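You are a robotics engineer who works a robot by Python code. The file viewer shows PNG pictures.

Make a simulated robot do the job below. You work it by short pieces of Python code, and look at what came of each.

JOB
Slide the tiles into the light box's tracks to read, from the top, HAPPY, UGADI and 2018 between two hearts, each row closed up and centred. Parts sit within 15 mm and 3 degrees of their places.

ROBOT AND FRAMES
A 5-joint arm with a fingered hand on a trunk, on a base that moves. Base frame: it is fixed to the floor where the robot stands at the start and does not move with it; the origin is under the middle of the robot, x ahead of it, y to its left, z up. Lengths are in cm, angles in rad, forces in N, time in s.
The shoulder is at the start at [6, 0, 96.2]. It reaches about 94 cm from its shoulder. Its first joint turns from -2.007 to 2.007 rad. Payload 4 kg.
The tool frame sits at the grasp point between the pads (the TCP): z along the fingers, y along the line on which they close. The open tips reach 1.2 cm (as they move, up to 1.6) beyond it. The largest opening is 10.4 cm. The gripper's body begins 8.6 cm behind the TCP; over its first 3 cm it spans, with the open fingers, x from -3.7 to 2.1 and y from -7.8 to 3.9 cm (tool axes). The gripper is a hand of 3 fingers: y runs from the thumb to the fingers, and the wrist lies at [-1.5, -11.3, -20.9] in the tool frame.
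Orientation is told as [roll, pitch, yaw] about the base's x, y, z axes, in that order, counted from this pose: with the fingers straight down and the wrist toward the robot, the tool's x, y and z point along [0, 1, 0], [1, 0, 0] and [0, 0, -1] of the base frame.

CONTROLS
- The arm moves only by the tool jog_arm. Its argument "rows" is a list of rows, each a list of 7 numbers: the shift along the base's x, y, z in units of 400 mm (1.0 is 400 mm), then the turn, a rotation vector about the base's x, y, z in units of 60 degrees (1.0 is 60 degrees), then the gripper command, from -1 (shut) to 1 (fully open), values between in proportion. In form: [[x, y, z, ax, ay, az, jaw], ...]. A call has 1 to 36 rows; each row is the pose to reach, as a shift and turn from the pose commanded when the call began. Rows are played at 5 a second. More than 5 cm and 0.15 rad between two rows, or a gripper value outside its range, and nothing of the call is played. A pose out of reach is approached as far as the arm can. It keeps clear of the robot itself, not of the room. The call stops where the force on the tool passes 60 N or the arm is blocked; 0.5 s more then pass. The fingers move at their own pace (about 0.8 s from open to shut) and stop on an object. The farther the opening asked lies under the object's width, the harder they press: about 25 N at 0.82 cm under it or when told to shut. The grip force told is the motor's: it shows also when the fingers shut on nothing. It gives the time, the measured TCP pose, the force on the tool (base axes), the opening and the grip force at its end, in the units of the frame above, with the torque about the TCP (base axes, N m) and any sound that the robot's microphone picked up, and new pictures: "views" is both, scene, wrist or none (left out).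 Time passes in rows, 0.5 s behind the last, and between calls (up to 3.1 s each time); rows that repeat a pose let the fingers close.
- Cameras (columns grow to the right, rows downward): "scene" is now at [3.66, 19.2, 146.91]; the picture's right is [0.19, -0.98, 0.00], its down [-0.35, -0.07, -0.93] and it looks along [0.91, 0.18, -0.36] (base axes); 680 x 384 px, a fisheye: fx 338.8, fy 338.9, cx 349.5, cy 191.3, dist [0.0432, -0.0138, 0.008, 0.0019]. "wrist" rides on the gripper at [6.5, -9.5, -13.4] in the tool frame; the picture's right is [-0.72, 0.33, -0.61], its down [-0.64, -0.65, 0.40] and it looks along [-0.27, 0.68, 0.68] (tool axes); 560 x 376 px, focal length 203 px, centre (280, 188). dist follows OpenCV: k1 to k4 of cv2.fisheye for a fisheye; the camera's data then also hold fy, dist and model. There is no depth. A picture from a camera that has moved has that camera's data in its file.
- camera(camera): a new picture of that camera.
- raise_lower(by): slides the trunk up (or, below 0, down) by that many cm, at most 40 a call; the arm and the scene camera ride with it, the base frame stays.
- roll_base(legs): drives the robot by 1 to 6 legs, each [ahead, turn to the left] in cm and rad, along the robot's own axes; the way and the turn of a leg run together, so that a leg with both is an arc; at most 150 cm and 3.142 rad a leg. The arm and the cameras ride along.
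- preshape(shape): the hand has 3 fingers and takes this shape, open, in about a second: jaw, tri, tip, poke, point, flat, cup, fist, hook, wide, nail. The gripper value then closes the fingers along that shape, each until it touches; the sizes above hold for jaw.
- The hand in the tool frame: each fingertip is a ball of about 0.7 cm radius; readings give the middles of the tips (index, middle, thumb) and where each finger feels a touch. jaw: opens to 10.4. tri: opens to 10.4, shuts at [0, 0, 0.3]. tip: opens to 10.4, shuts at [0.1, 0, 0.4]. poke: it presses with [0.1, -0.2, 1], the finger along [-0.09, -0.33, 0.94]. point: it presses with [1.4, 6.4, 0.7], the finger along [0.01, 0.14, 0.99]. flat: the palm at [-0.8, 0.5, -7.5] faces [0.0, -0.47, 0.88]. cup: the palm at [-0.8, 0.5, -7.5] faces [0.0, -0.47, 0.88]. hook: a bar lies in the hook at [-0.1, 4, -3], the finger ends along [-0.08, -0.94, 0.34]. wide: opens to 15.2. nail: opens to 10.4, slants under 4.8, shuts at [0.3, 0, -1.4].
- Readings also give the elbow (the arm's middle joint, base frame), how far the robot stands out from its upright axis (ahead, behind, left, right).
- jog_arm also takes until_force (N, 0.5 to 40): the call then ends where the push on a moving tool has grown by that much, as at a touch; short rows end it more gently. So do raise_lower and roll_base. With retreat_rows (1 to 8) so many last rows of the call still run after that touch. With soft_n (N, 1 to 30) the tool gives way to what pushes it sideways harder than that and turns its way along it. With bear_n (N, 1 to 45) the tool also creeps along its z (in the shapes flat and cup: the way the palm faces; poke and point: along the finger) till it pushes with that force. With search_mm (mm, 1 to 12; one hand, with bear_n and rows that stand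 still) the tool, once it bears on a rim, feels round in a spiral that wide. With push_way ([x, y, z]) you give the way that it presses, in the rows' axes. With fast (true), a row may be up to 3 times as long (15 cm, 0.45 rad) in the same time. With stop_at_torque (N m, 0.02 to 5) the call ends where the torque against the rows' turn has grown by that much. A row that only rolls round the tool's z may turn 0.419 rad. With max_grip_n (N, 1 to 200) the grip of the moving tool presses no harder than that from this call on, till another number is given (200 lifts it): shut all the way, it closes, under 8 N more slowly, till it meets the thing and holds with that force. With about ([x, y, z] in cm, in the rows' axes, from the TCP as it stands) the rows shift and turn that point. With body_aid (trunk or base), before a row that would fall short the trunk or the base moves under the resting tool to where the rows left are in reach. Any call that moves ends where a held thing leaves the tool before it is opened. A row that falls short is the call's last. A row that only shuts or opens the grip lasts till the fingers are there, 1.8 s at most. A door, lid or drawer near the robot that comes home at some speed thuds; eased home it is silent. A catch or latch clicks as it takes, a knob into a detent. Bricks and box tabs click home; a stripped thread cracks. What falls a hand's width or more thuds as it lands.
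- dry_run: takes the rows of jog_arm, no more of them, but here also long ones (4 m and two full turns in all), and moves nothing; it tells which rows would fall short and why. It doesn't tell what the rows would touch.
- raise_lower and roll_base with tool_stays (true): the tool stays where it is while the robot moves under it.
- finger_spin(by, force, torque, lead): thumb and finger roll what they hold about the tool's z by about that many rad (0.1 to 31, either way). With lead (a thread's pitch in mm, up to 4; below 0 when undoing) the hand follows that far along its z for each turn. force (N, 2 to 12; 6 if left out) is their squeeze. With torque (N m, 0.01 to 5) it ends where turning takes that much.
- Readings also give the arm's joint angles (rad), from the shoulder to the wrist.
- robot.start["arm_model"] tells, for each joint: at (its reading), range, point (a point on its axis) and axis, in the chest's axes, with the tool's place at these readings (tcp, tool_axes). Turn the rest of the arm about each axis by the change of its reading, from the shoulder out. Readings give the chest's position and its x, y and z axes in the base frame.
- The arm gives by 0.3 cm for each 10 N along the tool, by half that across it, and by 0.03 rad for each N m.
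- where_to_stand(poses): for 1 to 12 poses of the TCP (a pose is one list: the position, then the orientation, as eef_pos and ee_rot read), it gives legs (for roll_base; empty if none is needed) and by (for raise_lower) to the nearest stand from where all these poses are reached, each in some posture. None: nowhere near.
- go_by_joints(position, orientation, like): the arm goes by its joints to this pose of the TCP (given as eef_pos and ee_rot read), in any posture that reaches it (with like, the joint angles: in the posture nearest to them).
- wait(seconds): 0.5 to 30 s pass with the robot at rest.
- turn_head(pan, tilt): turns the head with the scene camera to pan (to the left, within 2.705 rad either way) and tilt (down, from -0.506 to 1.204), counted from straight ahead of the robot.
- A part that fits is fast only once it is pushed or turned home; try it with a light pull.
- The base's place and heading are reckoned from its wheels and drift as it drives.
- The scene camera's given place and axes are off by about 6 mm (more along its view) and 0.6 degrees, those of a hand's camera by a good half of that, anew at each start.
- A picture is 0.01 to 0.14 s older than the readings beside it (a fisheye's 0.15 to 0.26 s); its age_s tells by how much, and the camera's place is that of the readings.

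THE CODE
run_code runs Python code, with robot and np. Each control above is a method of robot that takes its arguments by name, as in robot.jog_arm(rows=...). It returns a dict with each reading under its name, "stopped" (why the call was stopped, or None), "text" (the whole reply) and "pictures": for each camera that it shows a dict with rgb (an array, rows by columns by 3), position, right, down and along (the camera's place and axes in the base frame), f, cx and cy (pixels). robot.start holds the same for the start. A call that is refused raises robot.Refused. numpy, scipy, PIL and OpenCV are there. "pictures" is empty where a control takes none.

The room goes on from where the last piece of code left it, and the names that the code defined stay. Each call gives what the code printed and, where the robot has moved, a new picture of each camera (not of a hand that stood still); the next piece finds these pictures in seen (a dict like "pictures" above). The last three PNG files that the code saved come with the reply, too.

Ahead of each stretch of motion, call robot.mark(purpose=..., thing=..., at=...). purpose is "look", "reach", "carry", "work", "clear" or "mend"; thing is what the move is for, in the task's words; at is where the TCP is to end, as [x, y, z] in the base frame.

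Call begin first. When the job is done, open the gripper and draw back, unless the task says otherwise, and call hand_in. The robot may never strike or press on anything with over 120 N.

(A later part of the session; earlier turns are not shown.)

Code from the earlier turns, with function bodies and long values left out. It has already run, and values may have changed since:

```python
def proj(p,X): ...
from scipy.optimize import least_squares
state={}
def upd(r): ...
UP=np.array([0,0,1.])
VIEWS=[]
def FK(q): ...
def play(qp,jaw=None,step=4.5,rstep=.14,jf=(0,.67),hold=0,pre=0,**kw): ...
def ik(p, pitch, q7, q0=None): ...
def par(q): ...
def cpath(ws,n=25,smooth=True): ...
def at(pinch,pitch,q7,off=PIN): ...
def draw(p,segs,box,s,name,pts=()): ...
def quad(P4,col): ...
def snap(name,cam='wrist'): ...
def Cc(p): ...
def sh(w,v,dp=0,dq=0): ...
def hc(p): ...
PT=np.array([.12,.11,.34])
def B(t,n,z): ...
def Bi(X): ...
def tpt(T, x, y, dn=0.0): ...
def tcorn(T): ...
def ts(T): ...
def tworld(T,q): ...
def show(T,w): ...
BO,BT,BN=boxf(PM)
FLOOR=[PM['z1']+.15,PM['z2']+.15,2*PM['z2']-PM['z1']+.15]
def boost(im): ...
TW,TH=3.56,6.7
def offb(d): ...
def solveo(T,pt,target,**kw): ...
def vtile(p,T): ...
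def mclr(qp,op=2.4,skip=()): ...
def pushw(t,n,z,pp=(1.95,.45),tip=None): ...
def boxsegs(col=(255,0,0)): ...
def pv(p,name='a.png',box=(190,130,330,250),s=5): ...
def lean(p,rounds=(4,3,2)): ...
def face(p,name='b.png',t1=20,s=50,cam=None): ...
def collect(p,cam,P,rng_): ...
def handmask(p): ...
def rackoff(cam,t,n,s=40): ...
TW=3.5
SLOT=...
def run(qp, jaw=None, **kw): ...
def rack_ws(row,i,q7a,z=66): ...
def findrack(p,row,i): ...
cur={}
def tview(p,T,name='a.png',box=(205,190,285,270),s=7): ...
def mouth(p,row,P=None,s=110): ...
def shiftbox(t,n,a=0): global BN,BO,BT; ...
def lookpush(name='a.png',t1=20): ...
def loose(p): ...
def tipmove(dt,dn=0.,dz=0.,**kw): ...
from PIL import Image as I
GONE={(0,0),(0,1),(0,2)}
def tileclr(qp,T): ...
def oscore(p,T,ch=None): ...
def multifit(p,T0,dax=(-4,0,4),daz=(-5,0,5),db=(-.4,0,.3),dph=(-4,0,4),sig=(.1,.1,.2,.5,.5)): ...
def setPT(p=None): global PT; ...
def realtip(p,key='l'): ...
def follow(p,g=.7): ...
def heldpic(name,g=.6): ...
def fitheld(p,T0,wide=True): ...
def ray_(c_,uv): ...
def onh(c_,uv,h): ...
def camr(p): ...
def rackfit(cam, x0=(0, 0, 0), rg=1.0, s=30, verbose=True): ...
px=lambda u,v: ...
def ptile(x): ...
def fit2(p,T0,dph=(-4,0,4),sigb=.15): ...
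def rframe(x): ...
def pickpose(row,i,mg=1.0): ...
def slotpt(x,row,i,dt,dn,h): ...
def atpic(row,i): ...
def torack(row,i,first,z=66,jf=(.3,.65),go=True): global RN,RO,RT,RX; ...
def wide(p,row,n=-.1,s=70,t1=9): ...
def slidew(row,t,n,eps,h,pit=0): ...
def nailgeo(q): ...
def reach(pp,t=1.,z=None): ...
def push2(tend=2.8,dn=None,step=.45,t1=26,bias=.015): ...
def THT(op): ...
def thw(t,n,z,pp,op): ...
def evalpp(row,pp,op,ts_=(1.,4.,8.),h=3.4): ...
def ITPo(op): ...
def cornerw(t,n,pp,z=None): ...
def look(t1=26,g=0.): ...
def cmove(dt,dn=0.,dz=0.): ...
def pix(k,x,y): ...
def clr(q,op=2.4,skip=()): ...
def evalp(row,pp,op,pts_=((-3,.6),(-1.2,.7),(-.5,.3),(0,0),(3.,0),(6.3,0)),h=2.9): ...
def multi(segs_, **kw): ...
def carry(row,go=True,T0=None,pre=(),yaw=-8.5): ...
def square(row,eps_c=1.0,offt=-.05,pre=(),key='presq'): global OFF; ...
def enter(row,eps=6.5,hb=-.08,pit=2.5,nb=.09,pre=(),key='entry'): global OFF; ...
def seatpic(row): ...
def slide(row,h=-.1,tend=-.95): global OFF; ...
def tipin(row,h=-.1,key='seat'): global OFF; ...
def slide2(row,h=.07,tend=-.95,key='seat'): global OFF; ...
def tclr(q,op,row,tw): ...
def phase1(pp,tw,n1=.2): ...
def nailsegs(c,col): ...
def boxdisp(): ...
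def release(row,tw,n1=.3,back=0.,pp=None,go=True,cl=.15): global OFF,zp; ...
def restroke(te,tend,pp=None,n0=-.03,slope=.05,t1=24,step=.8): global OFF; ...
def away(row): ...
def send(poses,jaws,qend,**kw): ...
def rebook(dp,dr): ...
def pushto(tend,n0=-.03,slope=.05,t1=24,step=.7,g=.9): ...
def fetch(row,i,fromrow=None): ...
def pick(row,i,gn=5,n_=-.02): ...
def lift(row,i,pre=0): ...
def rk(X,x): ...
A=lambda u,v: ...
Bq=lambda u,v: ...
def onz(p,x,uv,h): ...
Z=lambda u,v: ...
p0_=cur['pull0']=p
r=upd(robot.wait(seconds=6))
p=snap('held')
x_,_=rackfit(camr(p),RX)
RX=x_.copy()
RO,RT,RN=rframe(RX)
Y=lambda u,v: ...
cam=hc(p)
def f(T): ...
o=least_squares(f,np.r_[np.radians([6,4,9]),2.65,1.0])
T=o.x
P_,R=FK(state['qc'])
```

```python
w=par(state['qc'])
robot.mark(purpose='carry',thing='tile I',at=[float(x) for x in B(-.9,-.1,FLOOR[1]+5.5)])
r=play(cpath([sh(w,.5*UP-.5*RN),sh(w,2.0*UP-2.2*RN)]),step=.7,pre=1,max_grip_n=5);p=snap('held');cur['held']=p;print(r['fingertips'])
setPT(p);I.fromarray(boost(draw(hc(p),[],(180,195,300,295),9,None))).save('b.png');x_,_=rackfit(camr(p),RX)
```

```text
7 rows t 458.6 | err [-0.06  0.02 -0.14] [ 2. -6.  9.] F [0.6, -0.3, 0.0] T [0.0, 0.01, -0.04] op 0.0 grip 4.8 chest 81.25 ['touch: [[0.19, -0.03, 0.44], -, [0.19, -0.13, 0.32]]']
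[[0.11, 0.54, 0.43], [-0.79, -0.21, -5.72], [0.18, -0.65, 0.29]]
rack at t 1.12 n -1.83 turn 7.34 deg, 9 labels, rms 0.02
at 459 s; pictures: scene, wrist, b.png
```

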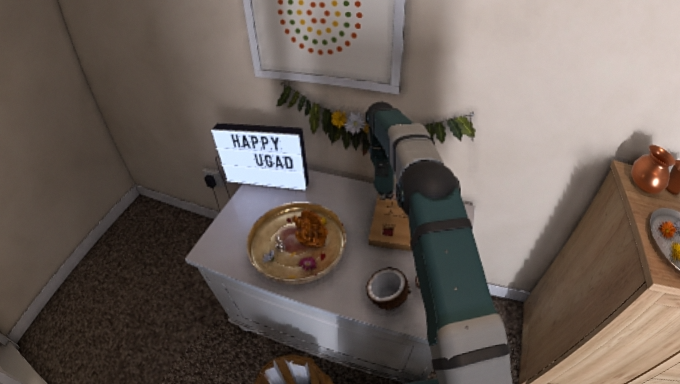

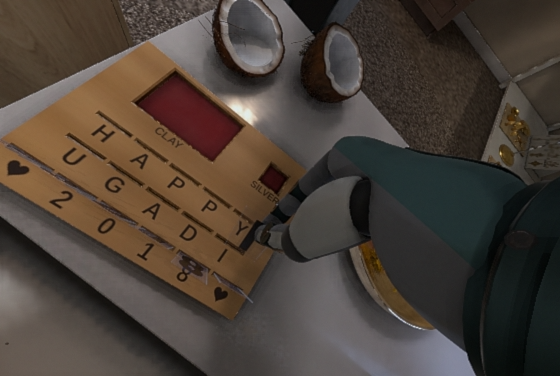

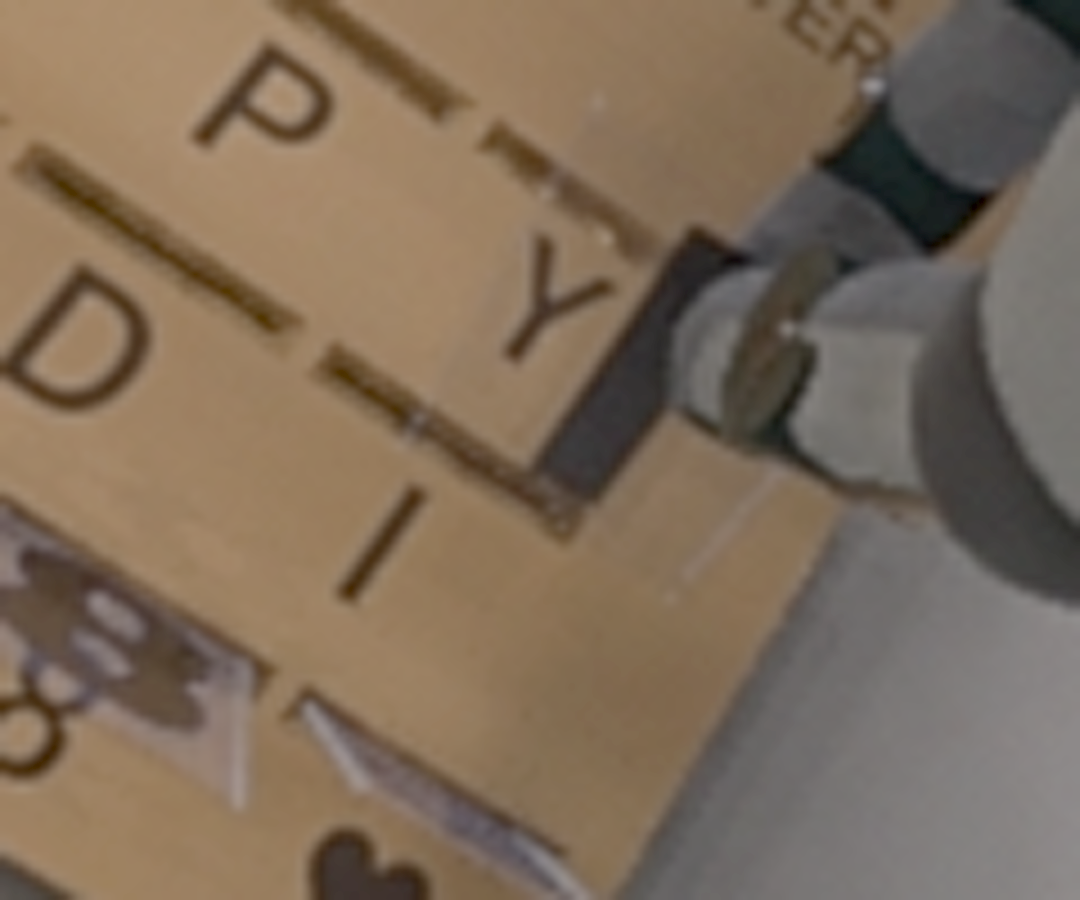

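```python
xe,_=rackfit(Cc(p),RX);Y=lambda u,v:np.array([180+u/9-.5,195+v/9-.5])
d8=np.array([SLOT[2][4][1]-SLOT[1][4][1],SLOT[2][4][2]-SLOT[1][4][2],0])
print('8 base R',onz(p,xe,Y(250,660),0)-d8,[(onz(p,xe,Y(240,803),h)-d8).round(2).tolist() for h in(4,4.7,5.5,6.3)])
pe=[v for v in VIEWS if v['name']=='held'][-2];xf,_=rackfit(Cc(pe),RX)
print('before: base',onz(pe,xf,Y(370,520),0)-d8,onz(pe,xf,Y(125,360),0)-d8,[(onz(pe,xf,Y(418,628),h)-d8).round(2).tolist() for h in(4,4.7,5.5,6.3)],[(onz(pe,xf,Y(80,405),h)-d8).round(2).tolist() for h in(4,4.7,5.5,6.3)])
cam=hc(p)
def f(T):
    pr=lambda x,y:proj(cam,tpt(T,x,y))[0];o=[pr(0.05,-.05)-Y(598,100),pr(0.05,TH)-Y(412,428),pr(1.32,5.8)-Y(535,465),pr(2.15,5.8)-Y(592,505),pr(1.32,.75)-Y(692,225),pr(TW,TH)-Y(670,597)]
    a,b=pr(TW,0),pr(TW,TH);n_=np.array([-(b-a)[1],(b-a)[0]]);n_/=np.linalg.norm(n_)
    return np.r_[np.concatenate(o),(Y(770,485)-a)@n_]
o=least_squares(f,np.r_[np.radians([6,4,9]),2.65,1.0]);T=o.x;print(ts(T),o.fun.round(1))
I.fromarray(boost(draw(cam,quad(list(tcorn(T).values()),(0,255,0)),(150,195,300,310),8,None))).save('b.png')
```

```text
rack at t 1.11 n -1.87 turn 6.85 deg, 9 labels, rms 0.01
8 base R [ 1.65 -0.21  0.  ] [[1.89, 0.47, 4.0], [1.78, 0.36, 4.7], [1.65, 0.23, 5.5], [1.53, 0.11, 6.3]]
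rack at t 1.12 n -1.89 turn 6.65 deg, 11 labels, rms 0.01
before: base [ 1.57 -0.09  0.  ] [-1.67 -0.1   0.  ] [[1.99, 0.36, 4.0], [1.86, 0.33, 4.7], [1.71, 0.28, 5.5], [1.56, 0.24, 6.3]] [[-1.68, 0.32, 4.0], [-1.67, 0.28, 4.7], [-1.65, 0.24, 5.5], [-1.64, 0.2, 6.3]]
ax -5.1 az 3.9 phi 15.7 a 2.46 b 0.85 [ 0.3  0.1  0.3  0.6 -0.4 -0.5  0.2 -0.4 -0.3 -0.  -0.1  0.2 -0. ]
at 459 s; pictures: b.png
```

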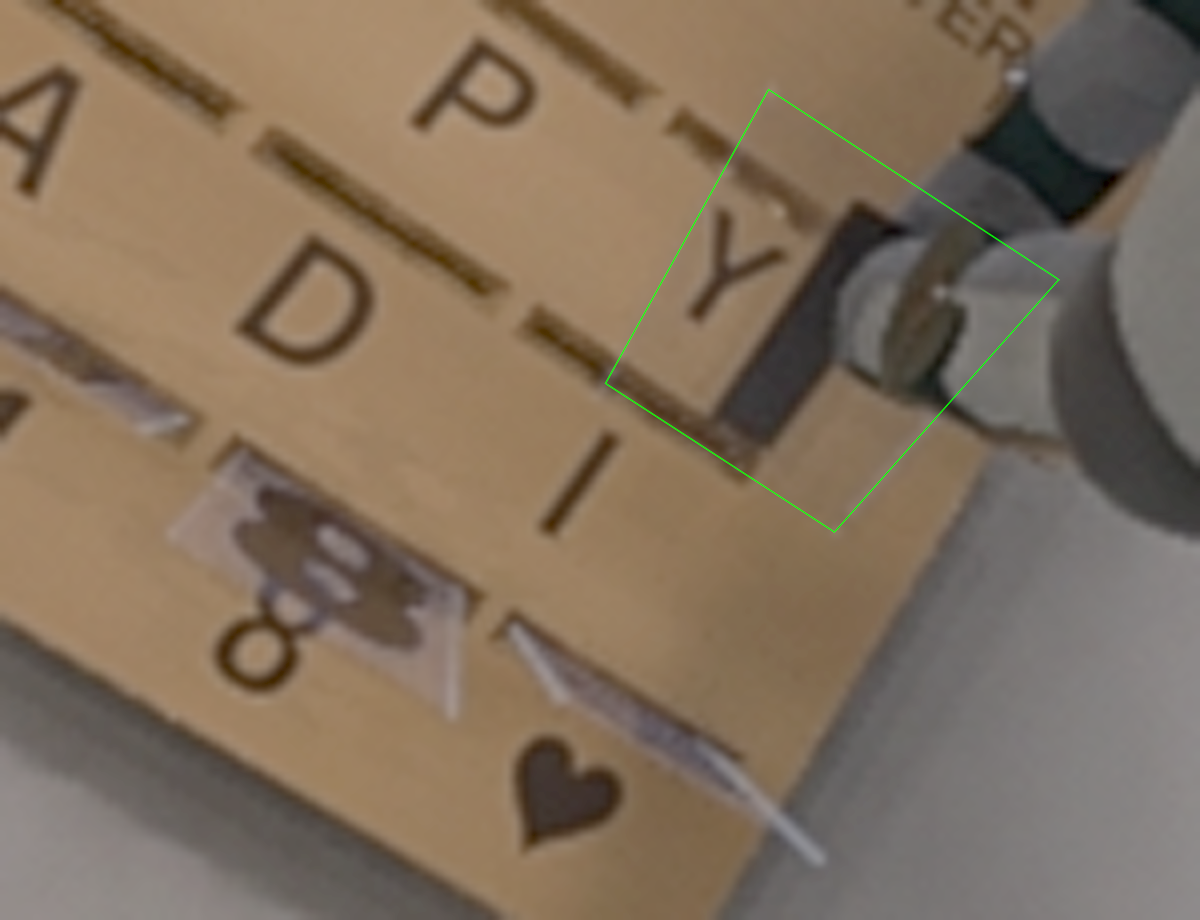

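```python
RX=(RX+x_)/2;RO,RT,RN=rframe(RX);TI=T.copy();OFF=np.zeros(3)
for ph in (12,15.7,19,22,25,28):
    T_=TI.copy();T_[2]=np.radians(ph);print(ph,end=' ');w=solveo(T_,tpt(T_,0,TH),(.44,.05,FLOOR[1]),eps=6.5,pit=2.5);show(T_,w)
    w=solveo(T_,PT,(-.9,-.03,FLOOR[1]+5.8),eps=2.6,pit=0);print('   ',end='');show(T_,w);print('      ',clr(ik(w[:3],*w[3:])[0],.2))
```

```text
12 q [-0.23  1.1   0.9   0.3   0.42] e 0.01 eps,yaw,pit [6.5 6.2 2.5] pinch [-2.65  0.07 64.13] TL [-0.31 -0.24 65.23] BL [ 0.45  0.06 58.58] BR [-3.01  0.43 58.2 ]
   q [-0.25  1.2   0.67  0.5   0.36] e 0.01 eps,yaw,pit [2.6 9.5 0. ] pinch [-0.89 -0.02 64.38] TL [ 1.49 -0.43 65.34] BL [ 1.8  -0.43 58.64] BR [-1.65  0.15 58.49]
       {'box': (-0.2, 'i2'), 'wall': (4.2, 'mid'), 'idol': (12.1, 't3'), 'plate': (12.0, 'thumb'), 'table': (12.6, 'thumb'), 'coco': (25.8, 'fore')}
15.7 q [-0.22  1.08  0.95  0.24  0.5 ] e 0.01 eps,yaw,pit [6.5 2.7 2.5] pinch [-2.66 -0.08 64.12] TL [-0.31 -0.24 65.23] BL [ 0.45  0.06 58.58] BR [-3.03  0.22 58.19]
   q [-0.24  1.17  0.74  0.43  0.45] e 0.01 eps,yaw,pit [2.6 5.8 0. ] pinch [-0.89 -0.02 64.38] TL [ 1.51 -0.27 65.34] BL [ 1.82 -0.27 58.64] BR [-1.66  0.08 58.49]
       {'box': (0.2, 'i2'), 'wall': (3.3, 'palm'), 'idol': (11.9, 't3'), 'plate': (12.0, 'thumb'), 'table': (12.6, 'thumb'), 'coco': (25.7, 'fore')}
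19 q [-0.22  1.06  1.    0.18  0.57] e 0.01 eps,yaw,pit [ 6.5 -0.2  2.5] pinch [-2.66 -0.21 64.11] TL [-0.31 -0.24 65.23] BL [ 0.45  0.06 58.58] BR [-3.03  0.04 58.18]
   q [-0.24  1.15  0.8   0.37  0.52] e 0.01 eps,yaw,pit [2.6 2.8 0. ] pinch [-0.89 -0.02 64.38] TL [ 1.52 -0.14 65.34] BL [ 1.83 -0.14 58.64] BR [-1.67  0.03 58.49]
       {'box': (0.5, 'thumb'), 'wall': (3.4, 'palm'), 'idol': (11.6, 't3'), 'plate': (12.0, 'thumb'), 'table': (12.6, 'thumb'), 'coco': (25.5, 'fore')}
22 q [-0.22  1.05  1.05  0.13  0.64] e 0.01 eps,yaw,pit [ 6.5 -2.6  2.5] pinch [-2.66 -0.31 64.11] TL [-0.31 -0.24 65.23] BL [ 0.45  0.06 58.58] BR [-3.03 -0.1  58.18]
   q [-0.24  1.13  0.85  0.32  0.58] e 0.01 eps,yaw,pit [ 2.6  0.2 -0. ] pinch [-0.89 -0.02 64.38] TL [ 1.53 -0.03 65.34] BL [ 1.83 -0.03 58.65] BR [-1.67 -0.02 58.49]
       {'box': (0.5, 'thumb'), 'wall': (3.5, 'palm'), 'idol': (11.4, 't3'), 'plate': (12.0, 'thumb'), 'table': (12.6, 'thumb'), 'coco': (25.3, 'fore')}
25 q [-0.22  1.04  1.09  0.07  0.7 ] e 0.01 eps,yaw,pit [ 6.5 -4.9  2.5] pinch [-2.65 -0.41 64.1 ] TL [-0.31 -0.24 65.23] BL [ 0.45  0.06 58.58] BR [-3.02 -0.24 58.17]
   q [-0.24  1.11  0.91  0.26  0.64] e 0.01 eps,yaw,pit [ 2.6 -2.2 -0. ] pinch [-0.89 -0.02 64.38] TL [ 1.52  0.07 65.34] BL [ 1.83  0.07 58.65] BR [-1.67 -0.06 58.49]
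       {'box': (0.5, 'thumb'), 'wall': (3.6, 'palm'), 'idol': (11.1, 't3'), 'plate': (11.9, 'thumb'), 'table': (12.6, 'thumb'), 'coco': (25.0, 'fore')}
28 q [-0.22  1.03  1.13  0.02  0.75] e 0.01 eps,yaw,pit [ 6.5 -6.9  2.5] pinch [-2.64 -0.49 64.1 ] TL [-0.31 -0.24 65.23] BL [ 0.45  0.06 58.58] BR [-3.   -0.36 58.17]
   q [-0.24  1.09  0.95  0.2   0.7 ] e 0.01 eps,yaw,pit [ 2.6 -4.4 -0. ] pinch [-0.89 -0.02 64.38] TL [ 1.52  0.16 65.34] BL [ 1.82  0.16 58.64] BR [-1.66 -0.1  58.49]
       {'box': (0.5, 'thumb'), 'wall': (3.8, 'palm'), 'idol': (10.8, 't3'), 'plate': (11.9, 'thumb'), 'table': (12.5, 'thumb'), 'coco': (24.7, 'fore')}
at 459 s; pictures: none, as the robot has not moved
```

```python
carry(1,T0=TI,yaw=-4.)
```

```text
{'box': (3.9, 'thumb'), 'wall': (1.3, 'i3'), 'idol': (7.9, 'i2'), 'plate': (12.0, 'i2'), 'table': (10.0, 'thumb'), 'coco': (14.9, 'i3')}
tile lowest 55.8 to other tiles (2.94, (2, 4, 0)) max t -1.09
31 rows t 465.2 | err [ 0.02 -0.03 -0.02] [-10.  -0.  10.] F [0.0, 0.9, -0.1] T [-0.01, -0.01, 0.0] op 0.0 grip 4.2 chest 81.25 ['touch: [[0.13, 0.09, 0.3], -, [0.13, -0.06, 0.35]]']
box moved t 0.01 n -0.01 turn -0.17 deg ['rail0', 'rail1', 'rail2', 'toplip', 'topb', 'back', 'face0', 'face1', 'face2', 'bot'] cost 5.8
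vision-cmd (t,n,z) [-0.01  0.08 -0.06] rot [-10.  -1.  11.] edges 10 cost 5.8
fit 46.9 ax 5.3 az 4.6 phi 15.9 a 2.47 b 1.10 {'L': 12.1, 'To': 5.8, 'Bo': 10.6, 'R': 1.7}
seen: eps,yaw,pit [9.4 7.  2.4] pinch [-4.63  1.05 64.38] {'TL': array([-2.4 ,  0.71, 65.86]), 'BL': array([-1.3 ,  0.99, 59.26]), 'BR': array([-4.73,  1.42, 58.71]), 'TR': array([-5.83,  1.13, 65.31])}
at 465 s; pictures: scene, wrist, a.png
```

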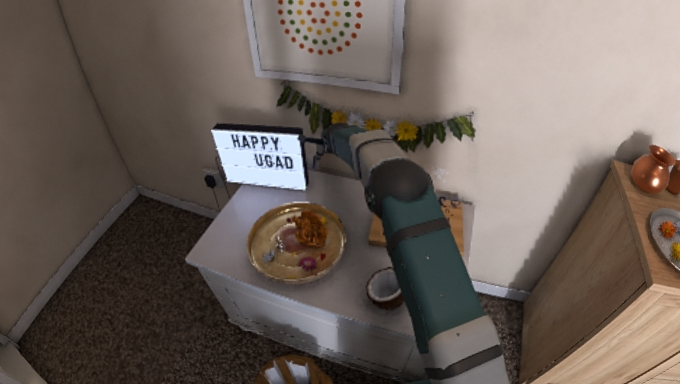

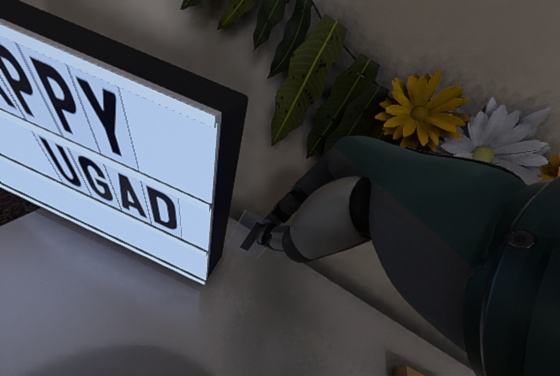

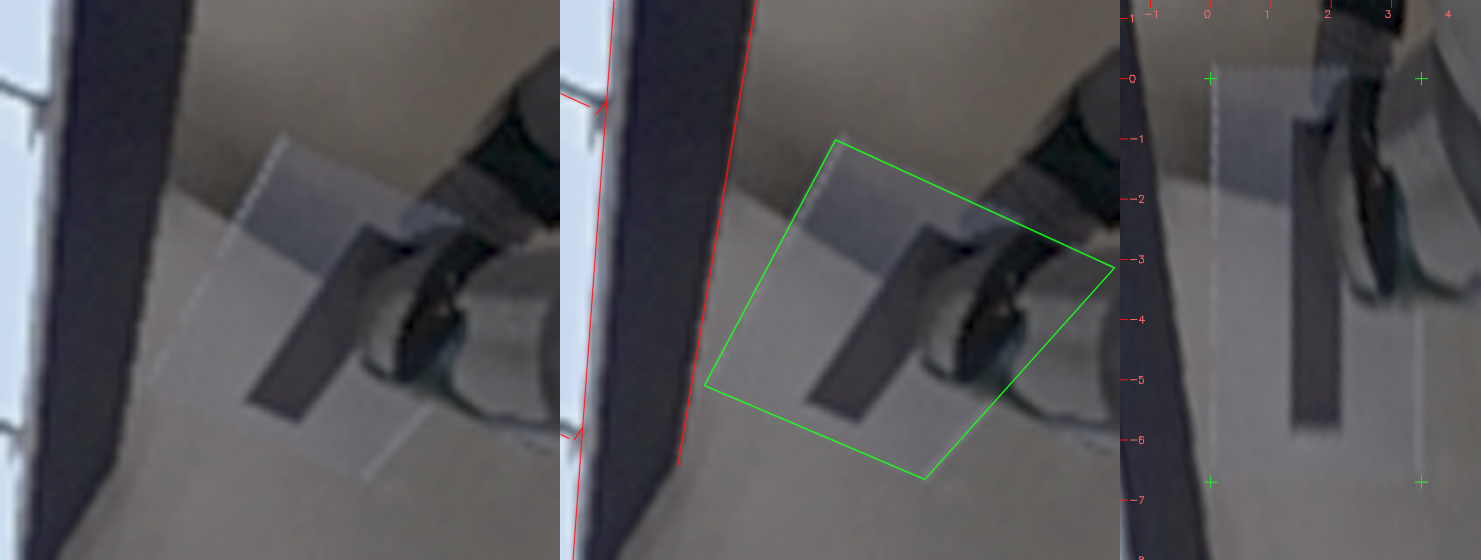

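```python
T=cur['T'];OFF=np.zeros(3);w1=at(B(-.5,1.25,FLOOR[1]+.6),2.33,.98,tpt(T,0,TH));show(T,w1)
qp=cpath([w1]);print(mclr(qp,.2),'max t %.2f'%max(Bi(FK(q)[0]+FK(q)[1]@v)[0] for q in qp for v in tcorn(T).values()))
_multi=multi
def square(row,eps_c=1.0,offt=-.05,pre=(),key='presq'):
    global OFF
    p=cur[key];T=cur['T'].copy();OFF=p['off']+(offt-p['off']@BT)*BT;w0=pre[-1] if len(pre) else par(state['qc'])
    a,c_,pn=tworld(T,ik(w0[:3],*w0[3:])[0]);bl=c_['BL']+offb(OFF);assert .4<bl[1]<3
    Cpt=B(0,bl[1],bl[2])-OFF;T2=T.copy()
    for _ in range(3):
        w=at(Cpt,w0[3],w0[4],tpt(T2,0,TH));a=tworld(T2,ik(w[:3],*w[3:])[0])[0];T2[2]+=a[0]-np.radians(eps_c)
    ws=[at(Cpt,w0[3],w0[4],tpt(T+(T2-T)*f,0,TH)) for f in np.linspace(0,1,7)];show(T2,ws[-1])
    T3=T2.copy();T3[2]-=np.radians(3.5);print('expect',ts(T3))
    OFF=.15*BN+.05*BT+.0*UP;wE=solveo(T3,tpt(T3,0,TH),(-.3,-.6,FLOOR[row]+.75),eps=6.5,pit=2.5)
    robot.mark(purpose='work',thing="square the tile against the light box's side",at=[float(x) for x in wE[:3]])
    sg=([dict(ws=list(pre),step=2.)] if len(pre) else [])+[dict(ws=ws,n=8,step=.6,hold=1),dict(ws=[sh(ws[-1],-.8*BT-.35*BN),wE],step=1.)]
    qs,n_=multi(sg,dry=True);c_=mclr(qs,.2);print(n_,c_);assert min(v[0] for v in c_.values())>.2
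    r=multi(sg)
    p=heldpic('entry',.8)
    cur['T']=T=fit2(p,T3);vtile(p,T);tview(p,T)
square(1,eps_c=3.,pre=[w1])
```

```text
q [-0.18  1.08  0.98  0.27  0.98] e 0.01 eps,yaw,pit [22.6 -9.9 -2.1] pinch [-4.89  1.04 63.42] TL [-3.06  1.5  65.36] BL [-0.49  1.26 59.18] BR [-3.68  0.66 57.88]
{'box': (3.9, 'thumb'), 'wall': (0.8, 'i3'), 'idol': (11.6, 't3'), 'plate': (12.0, 'thumb'), 'table': (11.8, 'thumb'), 'coco': (24.3, 'fore')} max t -0.49
q [-0.2   1.13  0.86  0.34  0.98] e 0.01 eps,yaw,pit [ 3.  -7.4 -5.3] pinch [-2.68  1.47 64.64] TL [-0.29  1.89 65.84] BL [ 0.06  1.26 59.18] BR [-3.41  0.82 59.04]
expect ax 5.3 az 4.6 phi 32.1 a 2.47 b 1.10
16 {'box': (1.8, 'thumb'), 'wall': (0.7, 'i3'), 'idol': (9.7, 't3'), 'plate': (11.6, 'thumb'), 'table': (11.8, 'thumb'), 'coco': (23.5, 'fore')}
16 rows t 468.6 | err [-0.09 -0.01 -0.27] [-9.  3.  5.] F [0.5, 0.9, 0.6] T [-0.01, 0.02, 0.02] op 0.0 grip 3.9 chest 81.25 ['touch: [[0.11, -0.02, 0.31], -, [0.05, -0.17, 0.25]]']
box moved t 0.02 n -0.02 turn 0.07 deg ['rail0', 'rail1', 'rail2', 'toplip', 'topb', 'back', 'face0', 'face2', 'left2', 'bot'] cost 4.2
vision-cmd (t,n,z) [-0.1   0.06 -0.09] rot [-8.  3.  5.] edges 10 cost 4.1
fit 43.4 ax 8.7 az 5.0 phi 30.9 a 2.52 b 1.09 {'L': 6.9, 'To': 6.9, 'Bo': 10.2, 'R': 2.4}
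glyph ax 5.5 az 3.4 phi 30.1 a 2.50 b 1.05 n 69 of 512 mad 0.19
seen: eps,yaw,pit [ 7.  -0.   4.1] pinch [-3.58 -1.02 64.44] {'TL': array([-1.21, -1.09, 65.83]), 'BL': array([-0.39, -0.61, 59.2 ]), 'BR': array([-3.87, -0.61, 58.77]), 'TR': array([-4.69, -1.09, 65.4 ])}
at 469 s; pictures: scene, wrist, a.png
```

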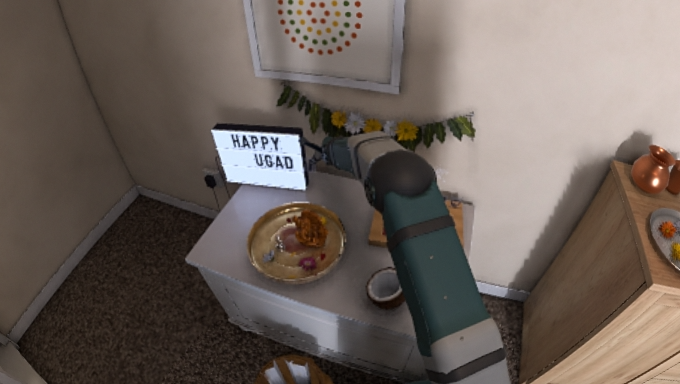

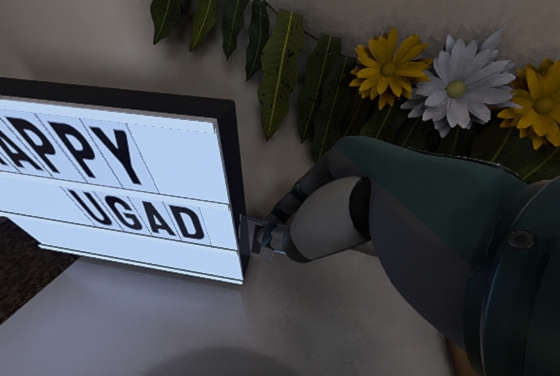

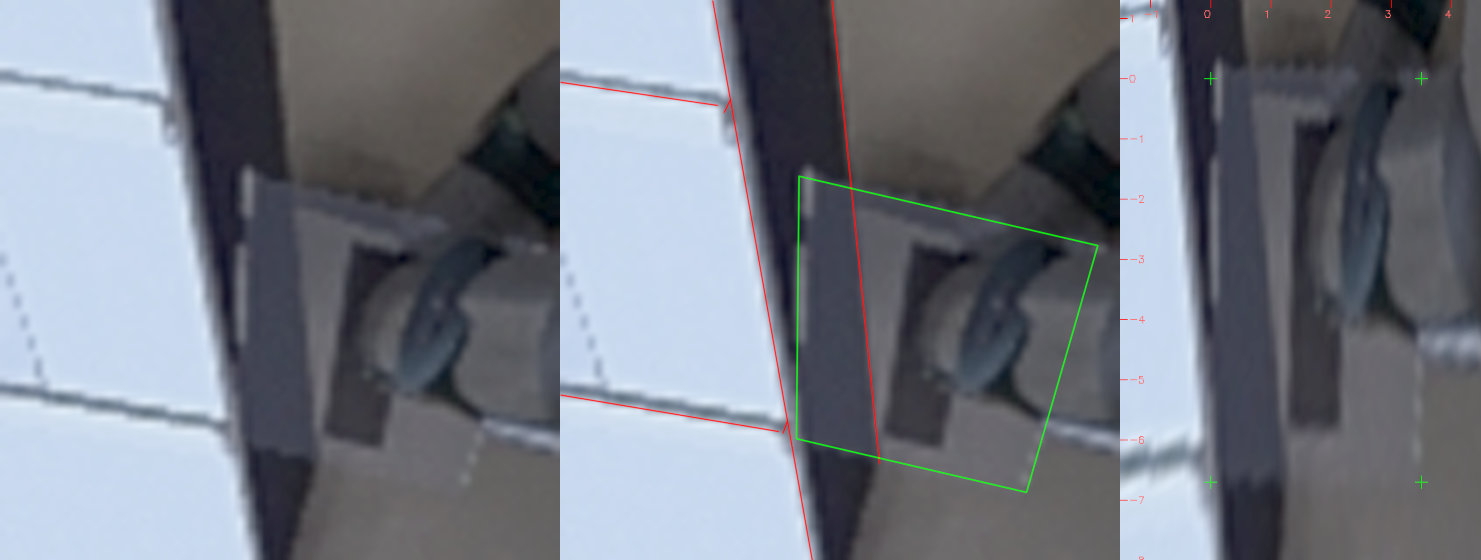

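```python
cur['T']=np.r_[np.radians([7.2,4.3,30.6]),2.51,1.07]
def enter(row,eps=6.5,hb=-.08,pit=2.5,nb=.17,pre=(),key='entry'):
    global OFF
    p=cur[key];T=cur['T'];OFF=p['off']*.3+.7*(.1*BN+.02*BT+.03*UP);F=FLOOR[row]
    wA=solveo(T,tpt(T,0,TH),(.44,-.5,F+.65),eps=eps,pit=pit);wB=solveo(T,tpt(T,0,TH),(.46,nb,F+.55),eps=eps,pit=pit)
    wC=sh(wB,-(.55-hb)*UP);show(T,wC)
    robot.mark(purpose='carry',thing='tile into its track',at=[float(x) for x in B(-.9,-.1,FLOOR[row]+5.5)])
    r=play(cpath(list(pre)+[wA,wB,wC]),step=.4)
    seatpic(row)
enter(1)
```

```text
q [-0.22  1.05  1.07  0.12  0.89] e 0.01 eps,yaw,pit [ 6.5 -1.4  2.5] pinch [-2.65 -0.22 63.81] TL [-0.27 -0.2  65.16] BL [ 0.48  0.09 58.51] BR [-2.99  0.01 58.11]
7 rows t 470.2 | err [ 0.05 -0.04 -0.06] [-7. -3.  2.] F [-1.1, -0.2, 2.3] T [-0.05, 0.04, 0.02] op 0.0 grip 3.7 chest 81.25 ['touch: [[0.1, 0.07, 0.39], -, [0.09, -0.12, 0.42]]']
box moved t 0.00 n -0.10 turn -0.04 deg ['rail0', 'rail1', 'rail2', 'toplip', 'topb', 'back', 'face0', 'face2', 'left2', 'bot'] cost 5.9
vision-cmd (t,n,z) [-0.04  0.14  0.05] rot [-6. -2.  3.] edges 10 cost 6.0
fit 40.1 ax 7.4 az 6.8 phi 29.6 a 2.50 b 1.01 {'L': 3.8, 'To': 7.0, 'Bo': 10.5, 'R': 3.0}
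glyph ax 8.5 az 6.8 phi 29.3 a 2.56 b 0.93 n 92 of 512 mad 0.18
free seen: eps,yaw,pit [ 6.3 -1.1  2.8] pinch [-2.67  0.05 63.87] {'TL': array([-0.29,  0.05, 65.21]), 'BL': array([ 0.44,  0.37, 58.56]), 'BR': array([-3.04,  0.3 , 58.18]), 'TR': array([-3.77, -0.02, 64.83])}
seen: eps,yaw,pit [7.6 0.8 1. ] pinch [-2.67  0.05 63.87] {'TL': array([-0.29, -0.  , 65.17]), 'BL': array([ 0.59,  0.11, 58.53]), 'BR': array([-2.87,  0.16, 58.06]), 'TR': array([-3.76,  0.04, 64.7 ])}
bottom edge over floor at the mouth -0.14 (free -0.07)
at 470 s; pictures: scene, wrist, a.png, b.png
```

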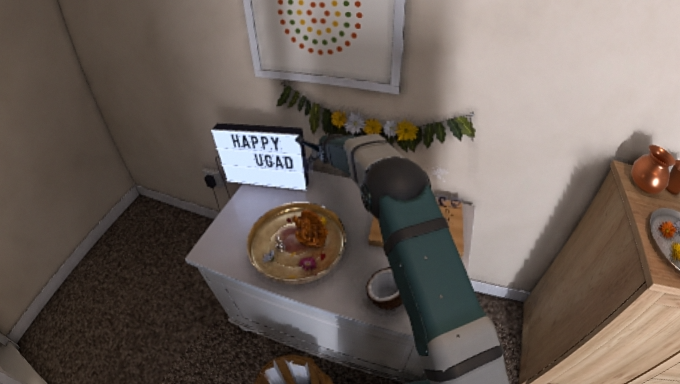

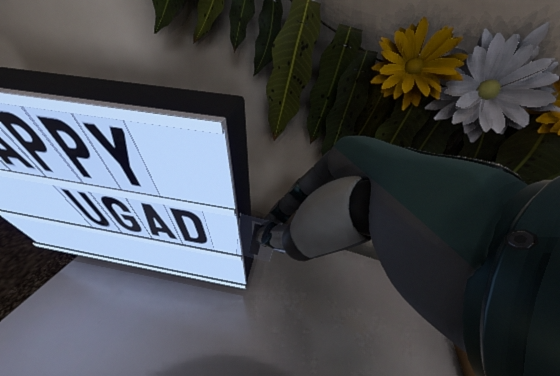

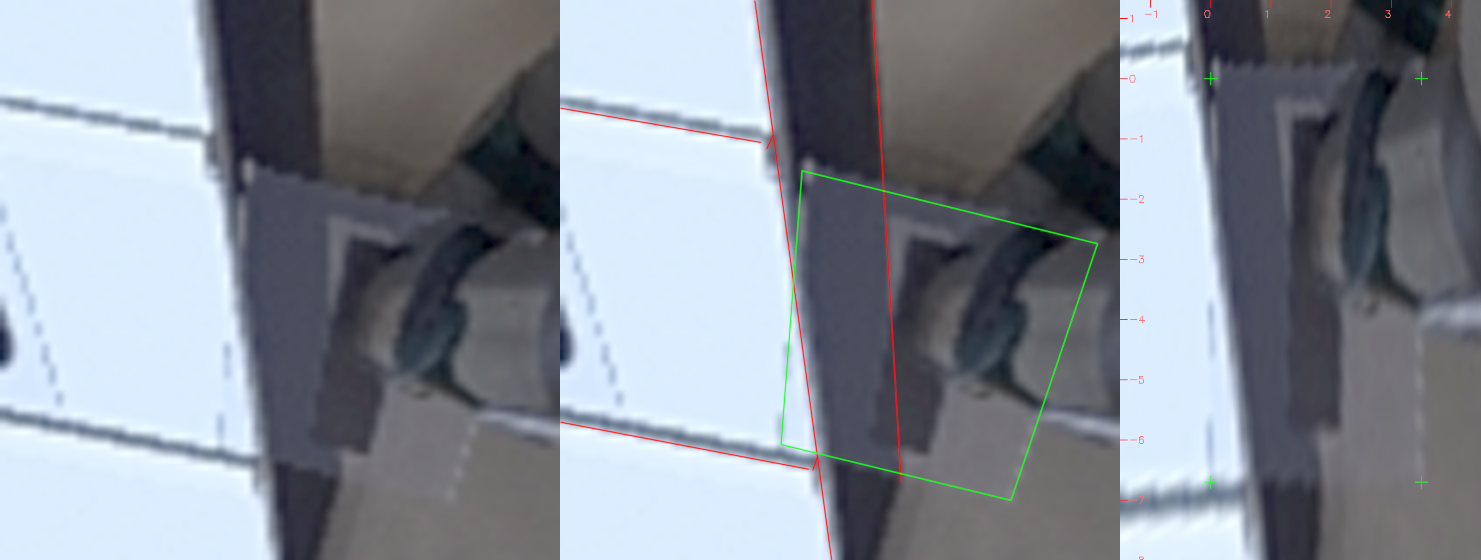

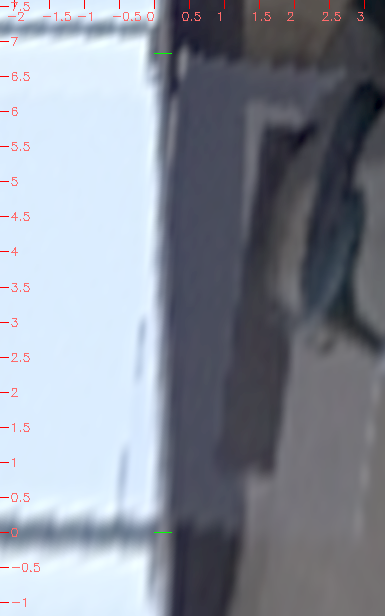

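```python
def tipin(row,h=None,key='seat',uf=3.5):
    global OFF
    p=cur[key];T=cur['T'];OFF=p['off']*.6+.4*(.1*BN+.03*UP);h=cur['h'][1]+.04 if h is None else h
    t0=Bi(p['vp']+p['vR']@PT)[0];w=par(state['qc']);te=.6-T[3]
    ws=[slidew(row,t0+.02,.06,5.3,h-.03,.3),slidew(row,(t0+te)/2,.07,3.9,h-.015,0),slidew(row,te,.07,2.8,h,0)]
    show(T,ws[0]);show(T,ws[-1])
    r=play(cpath(ws),step=.3,rstep=.04,until_force=uf)
    seatpic(row)
tipin(1)
```

```text
q [-0.22  1.07  1.02  0.2   0.89] e 0.01 eps,yaw,pit [ 5.3 -1.6  0.3] pinch [-2.62 -0.06 63.89] TL [-0.22  0.01 65.19] BL [ 0.4   0.04 58.51] BR [-3.09 -0.06 58.19]
q [-0.23  1.09  0.95  0.27  0.84] e 0.01 eps,yaw,pit [2.8 0.8 0. ] pinch [-1.88 -0.05 64.05] TL [ 0.57 -0.08 65.24] BL [ 0.9  -0.08 58.55] BR [-2.59 -0.03 58.38]
5 rows t 471.6 | err [-0.09  0.11 -0.22] [-9.  3.  7.] F [-0.7, 0.3, 0.5] T [0.02, -0.02, 0.02] op 0.0 grip 3.7 chest 81.24 ['touch: [[0.3, 0.09, 0.41], -, [0.12, -0.01, 0.31]]']
box moved t -0.03 n -0.02 turn -0.04 deg ['rail0', 'rail1', 'rail2', 'toplip', 'topb', 'back', 'face0', 'face2', 'left2', 'bot'] cost 8.1
vision-cmd (t,n,z) [-0.01 -0.04 -0.13] rot [-8.  1.  8.] edges 10 cost 8.1
fit 39.8 ax 6.3 az 2.3 phi 31.3 a 2.36 b 1.24 {'L': 13.0, 'To': 3.3, 'Bo': 8.2, 'R': 1.0}
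glyph ax 6.5 az 2.1 phi 30.9 a 2.42 b 1.17 n 64 of 512 mad 0.21
free seen: eps,yaw,pit [2.4 1.3 0.2] pinch [-1.84 -0.13 64.  ] {'TL': array([ 0.62, -0.19, 65.18]), 'BL': array([ 0.89, -0.16, 58.48]), 'BR': array([-2.6 , -0.09, 58.34]), 'TR': array([-2.88, -0.11, 65.03])}
seen: eps,yaw,pit [ 1.8 -0.5  1.6] pinch [-1.84 -0.13 64.  ] {'TL': array([ 0.51, -0.14, 65.28]), 'BL': array([ 0.72,  0.04, 58.59]), 'BR': array([-2.78,  0.01, 58.48]), 'TR': array([-2.99, -0.17, 65.17])}
bottom edge over floor at the mouth -0.02 (free -0.14)
at 472 s; pictures: scene, wrist, a.png, b.png
```

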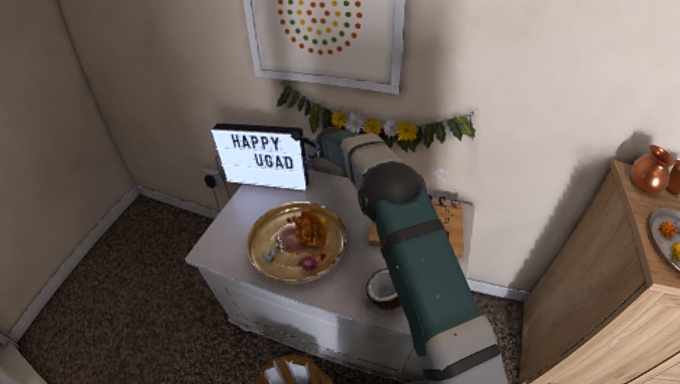

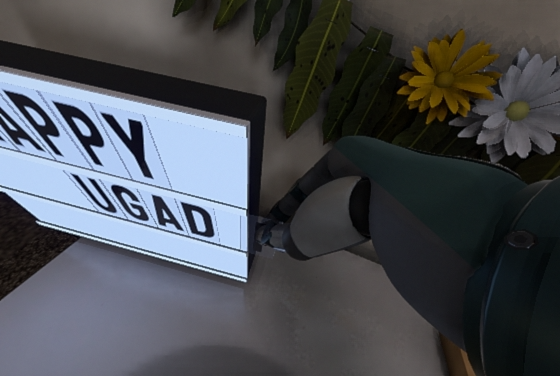

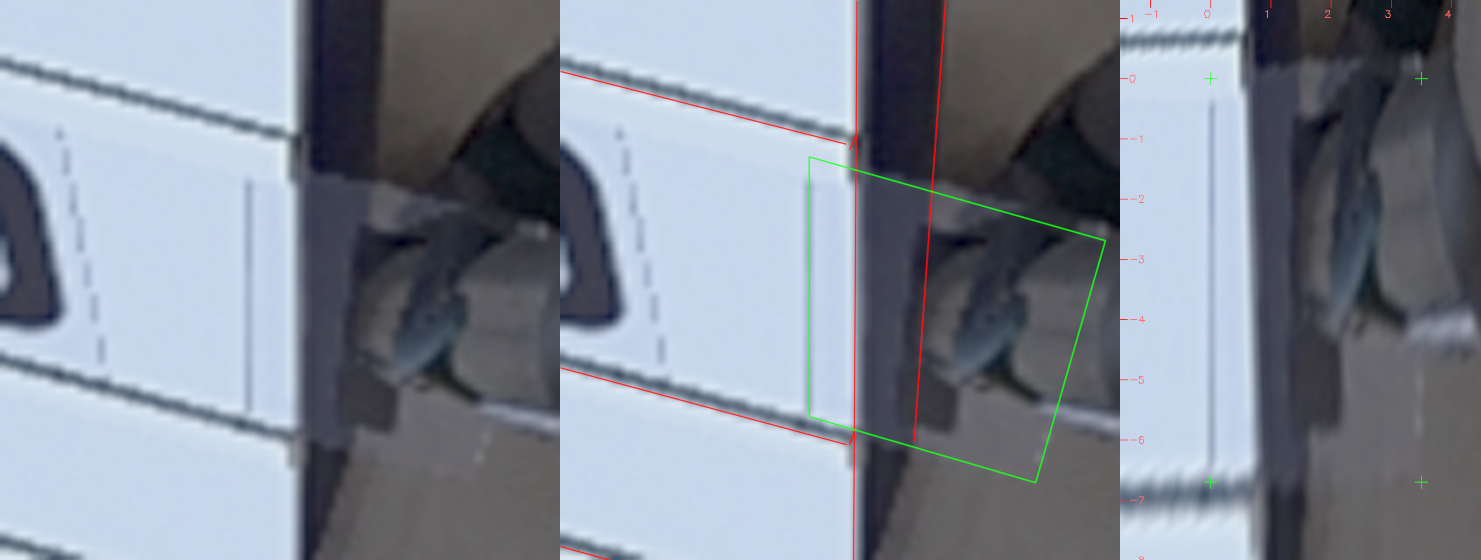

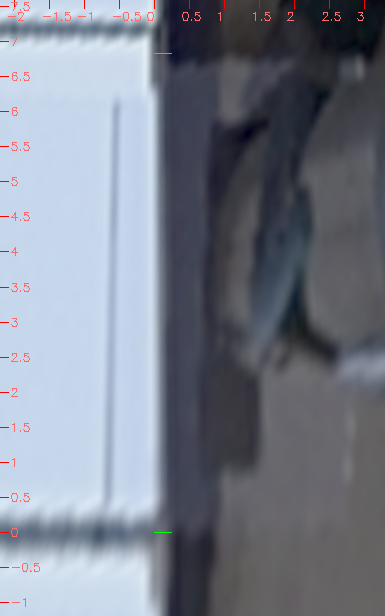

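```python
def slide2(row,h=.06,tend=-.9,key='seat'):
    global OFF
    p=cur[key];T=cur['T'];OFF=p['off']*.5+.5*(.03*BT+.1*BN);t0=Bi(p['vp']+p['vR']@PT)[0]
    ws=[slidew(row,t0+.15,.04,2.9,h-.02),slidew(row,(t0+tend)/2,.01,2.6,h+.02),slidew(row,tend,-.03,2.4,h+.03)]
    show(T,ws[0]);show(T,ws[-1])
    r=play(cpath(ws),step=.33,rstep=.04,until_force=3.,hold=1)
    p=heldpic('in',.6);vtile(p,T);tview(p,T);I.fromarray(mouth(p,row,s=70)).save('b.png')
cur['T']=np.r_[np.radians([7,3.8,30.8]),2.46,1.12]
slide2(1,h=.04,tend=-.8)
```

```text
q [-0.23  1.1   0.93  0.28  0.85] e 0.01 eps,yaw,pit [ 2.9 -0.   0. ] pinch [-1.7   0.02 64.17] TL [ 0.7   0.02 65.41] BL [ 1.04  0.02 58.72] BR [-2.45  0.02 58.54]
q [-0.24  1.12  0.89  0.31  0.84] e 0.01 eps,yaw,pit [2.4 1.  0. ] pinch [-0.8  -0.05 64.27] TL [ 1.61 -0.1  65.49] BL [ 1.89 -0.1  58.8 ] BR [-1.61 -0.04 58.65]
6 rows t 473.0 | err [-0.02 -0.14 -0.15] [-7. -3.  4.] F [-0.3, 0.9, 0.1] T [-0.05, -0.01, 0.03] op 0.0 grip 3.9 chest 81.25 ['touch: [[0.09, 0.08, 0.44], -, [0.2, 0.02, 0.33]]']
box moved t -0.08 n 0.04 turn 0.12 deg ['rail0', 'rail1', 'rail2', 'toplip', 'topb', 'back', 'face0', 'face2', 'left2', 'bot'] cost 8.9
vision-cmd (t,n,z) [-0.08  0.05 -0.08] rot [-6. -2.  4.] edges 10 cost 9.1
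seen: eps,yaw,pit [2.2 1.2 0.3] pinch [-0.83 -0.03 64.19] {'TL': array([ 1.59, -0.09, 65.4 ]), 'BL': array([ 1.84, -0.06, 58.71]), 'BR': array([-1.65,  0.02, 58.57]), 'TR': array([-1.91, -0.01, 65.27])}
at 473 s; pictures: scene, wrist, a.png, b.png
```

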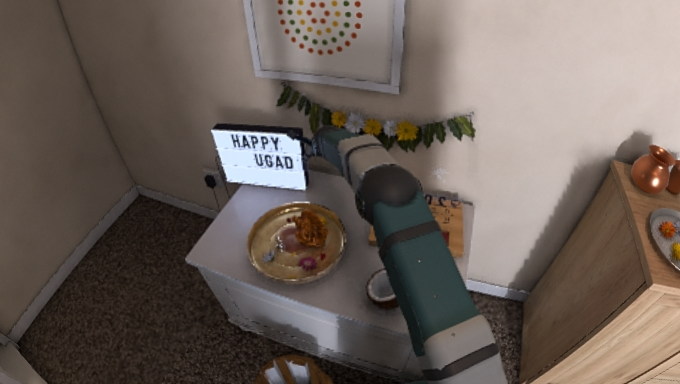

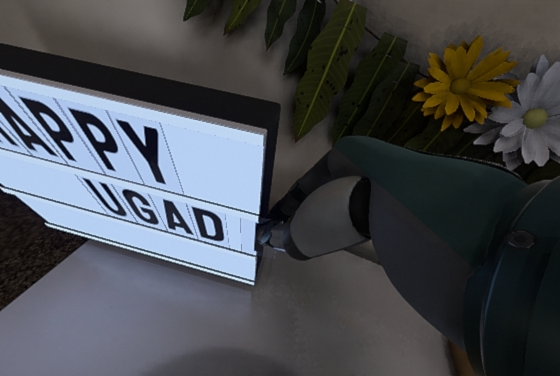

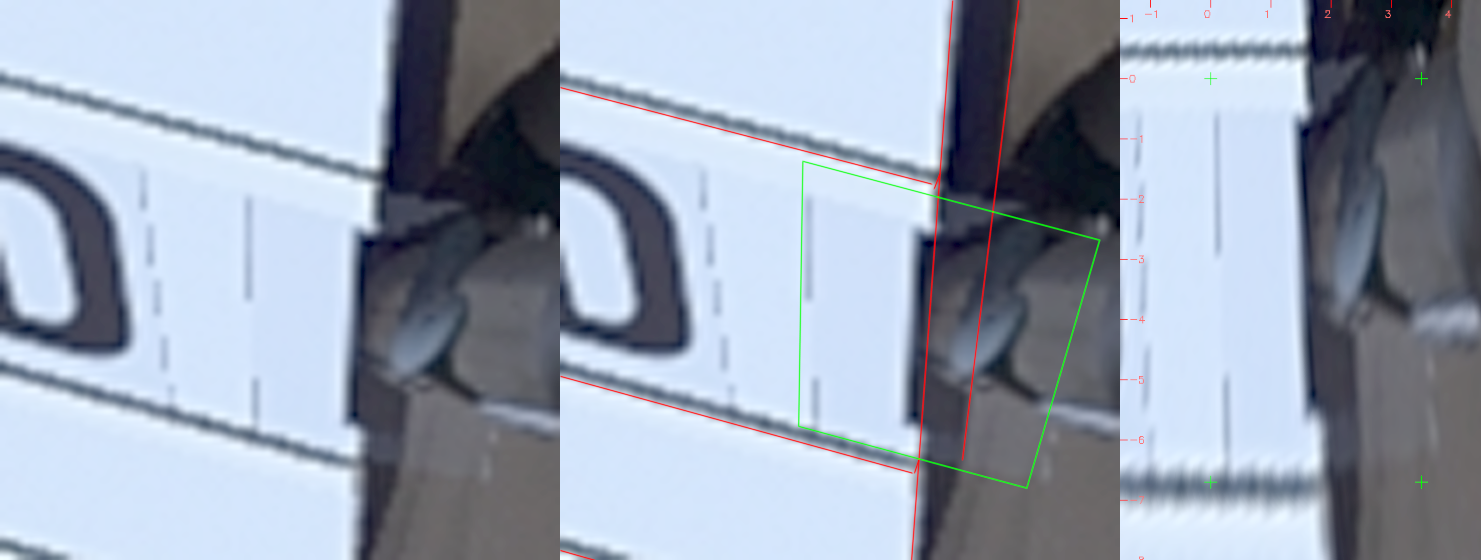

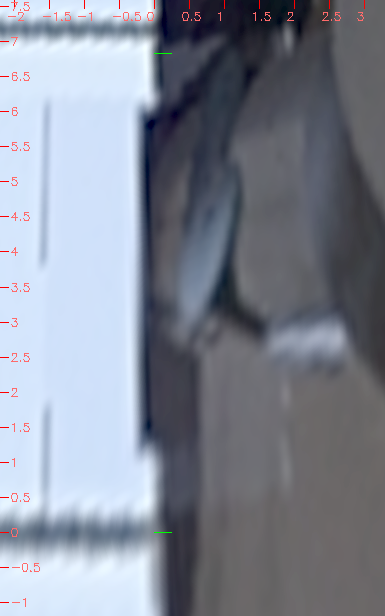

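```python
p=cur['in'];OFF=p['off']*.7+.3*(.03*BT+.1*BN);T=cur['T'];w0=par(state['qc'])
w1=solveo(T,PT,(-.82,-.03,64.13),eps=4.5,pit=0);w2=solveo(T,PT,(-.8,-.03,64.1),eps=6.5,pit=0);show(T,w2);print(clr(ik(w2[:3],*w2[3:])[0],.2))
r=play(cpath([w1,w2]),step=.3,rstep=.035,until_force=3.,hold=1)
p=heldpic('in',.6);vtile(p,T);tview(p,T);I.fromarray(mouth(p,1,s=70)).save('b.png')
```

```text
q [-0.24  1.1   0.95  0.23  0.92] e 0.01 eps,yaw,pit [ 6.5 -2.4  0. ] pinch [-0.75 -0.09 64.15] TL [ 1.57  0.02 65.54] BL [ 2.33  0.02 58.89] BR [-1.15 -0.13 58.49]
{'box': (0.3, 'thumb'), 'wall': (3.3, 'mid'), 'idol': (10.7, 't3'), 'plate': (11.8, 'thumb'), 'table': (12.4, 'thumb'), 'coco': (24.5, 'fore')}
5 rows t 474.3 | err [-0.08 -0.09 -0.17] [-7. -2.  6.] F [-0.5, 0.4, -0.3] T [-0.03, 0.0, 0.04] op 0.0 grip 4.2 chest 81.25 ['touch: [[0.13, 0.12, 0.36], -, [0.16, 0.01, 0.35]]']
box moved t -0.06 n 0.06 turn 0.08 deg ['rail0', 'rail1', 'rail2', 'toplip', 'topb', 'back', 'face0', 'face2', 'left2', 'bot'] cost 8.9
vision-cmd (t,n,z) [-0.09  0.07 -0.16] rot [-6. -1.  5.] edges 10 cost 8.8
seen: eps,yaw,pit [ 6.2 -2.2  0.2] pinch [-0.81 -0.06 63.99] {'TL': array([ 1.52,  0.03, 65.37]), 'BL': array([ 2.24,  0.06, 58.71]), 'BR': array([-1.23, -0.08, 58.33]), 'TR': array([-1.96, -0.1 , 64.99])}
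at 474 s; pictures: scene, wrist, a.png, b.png
```

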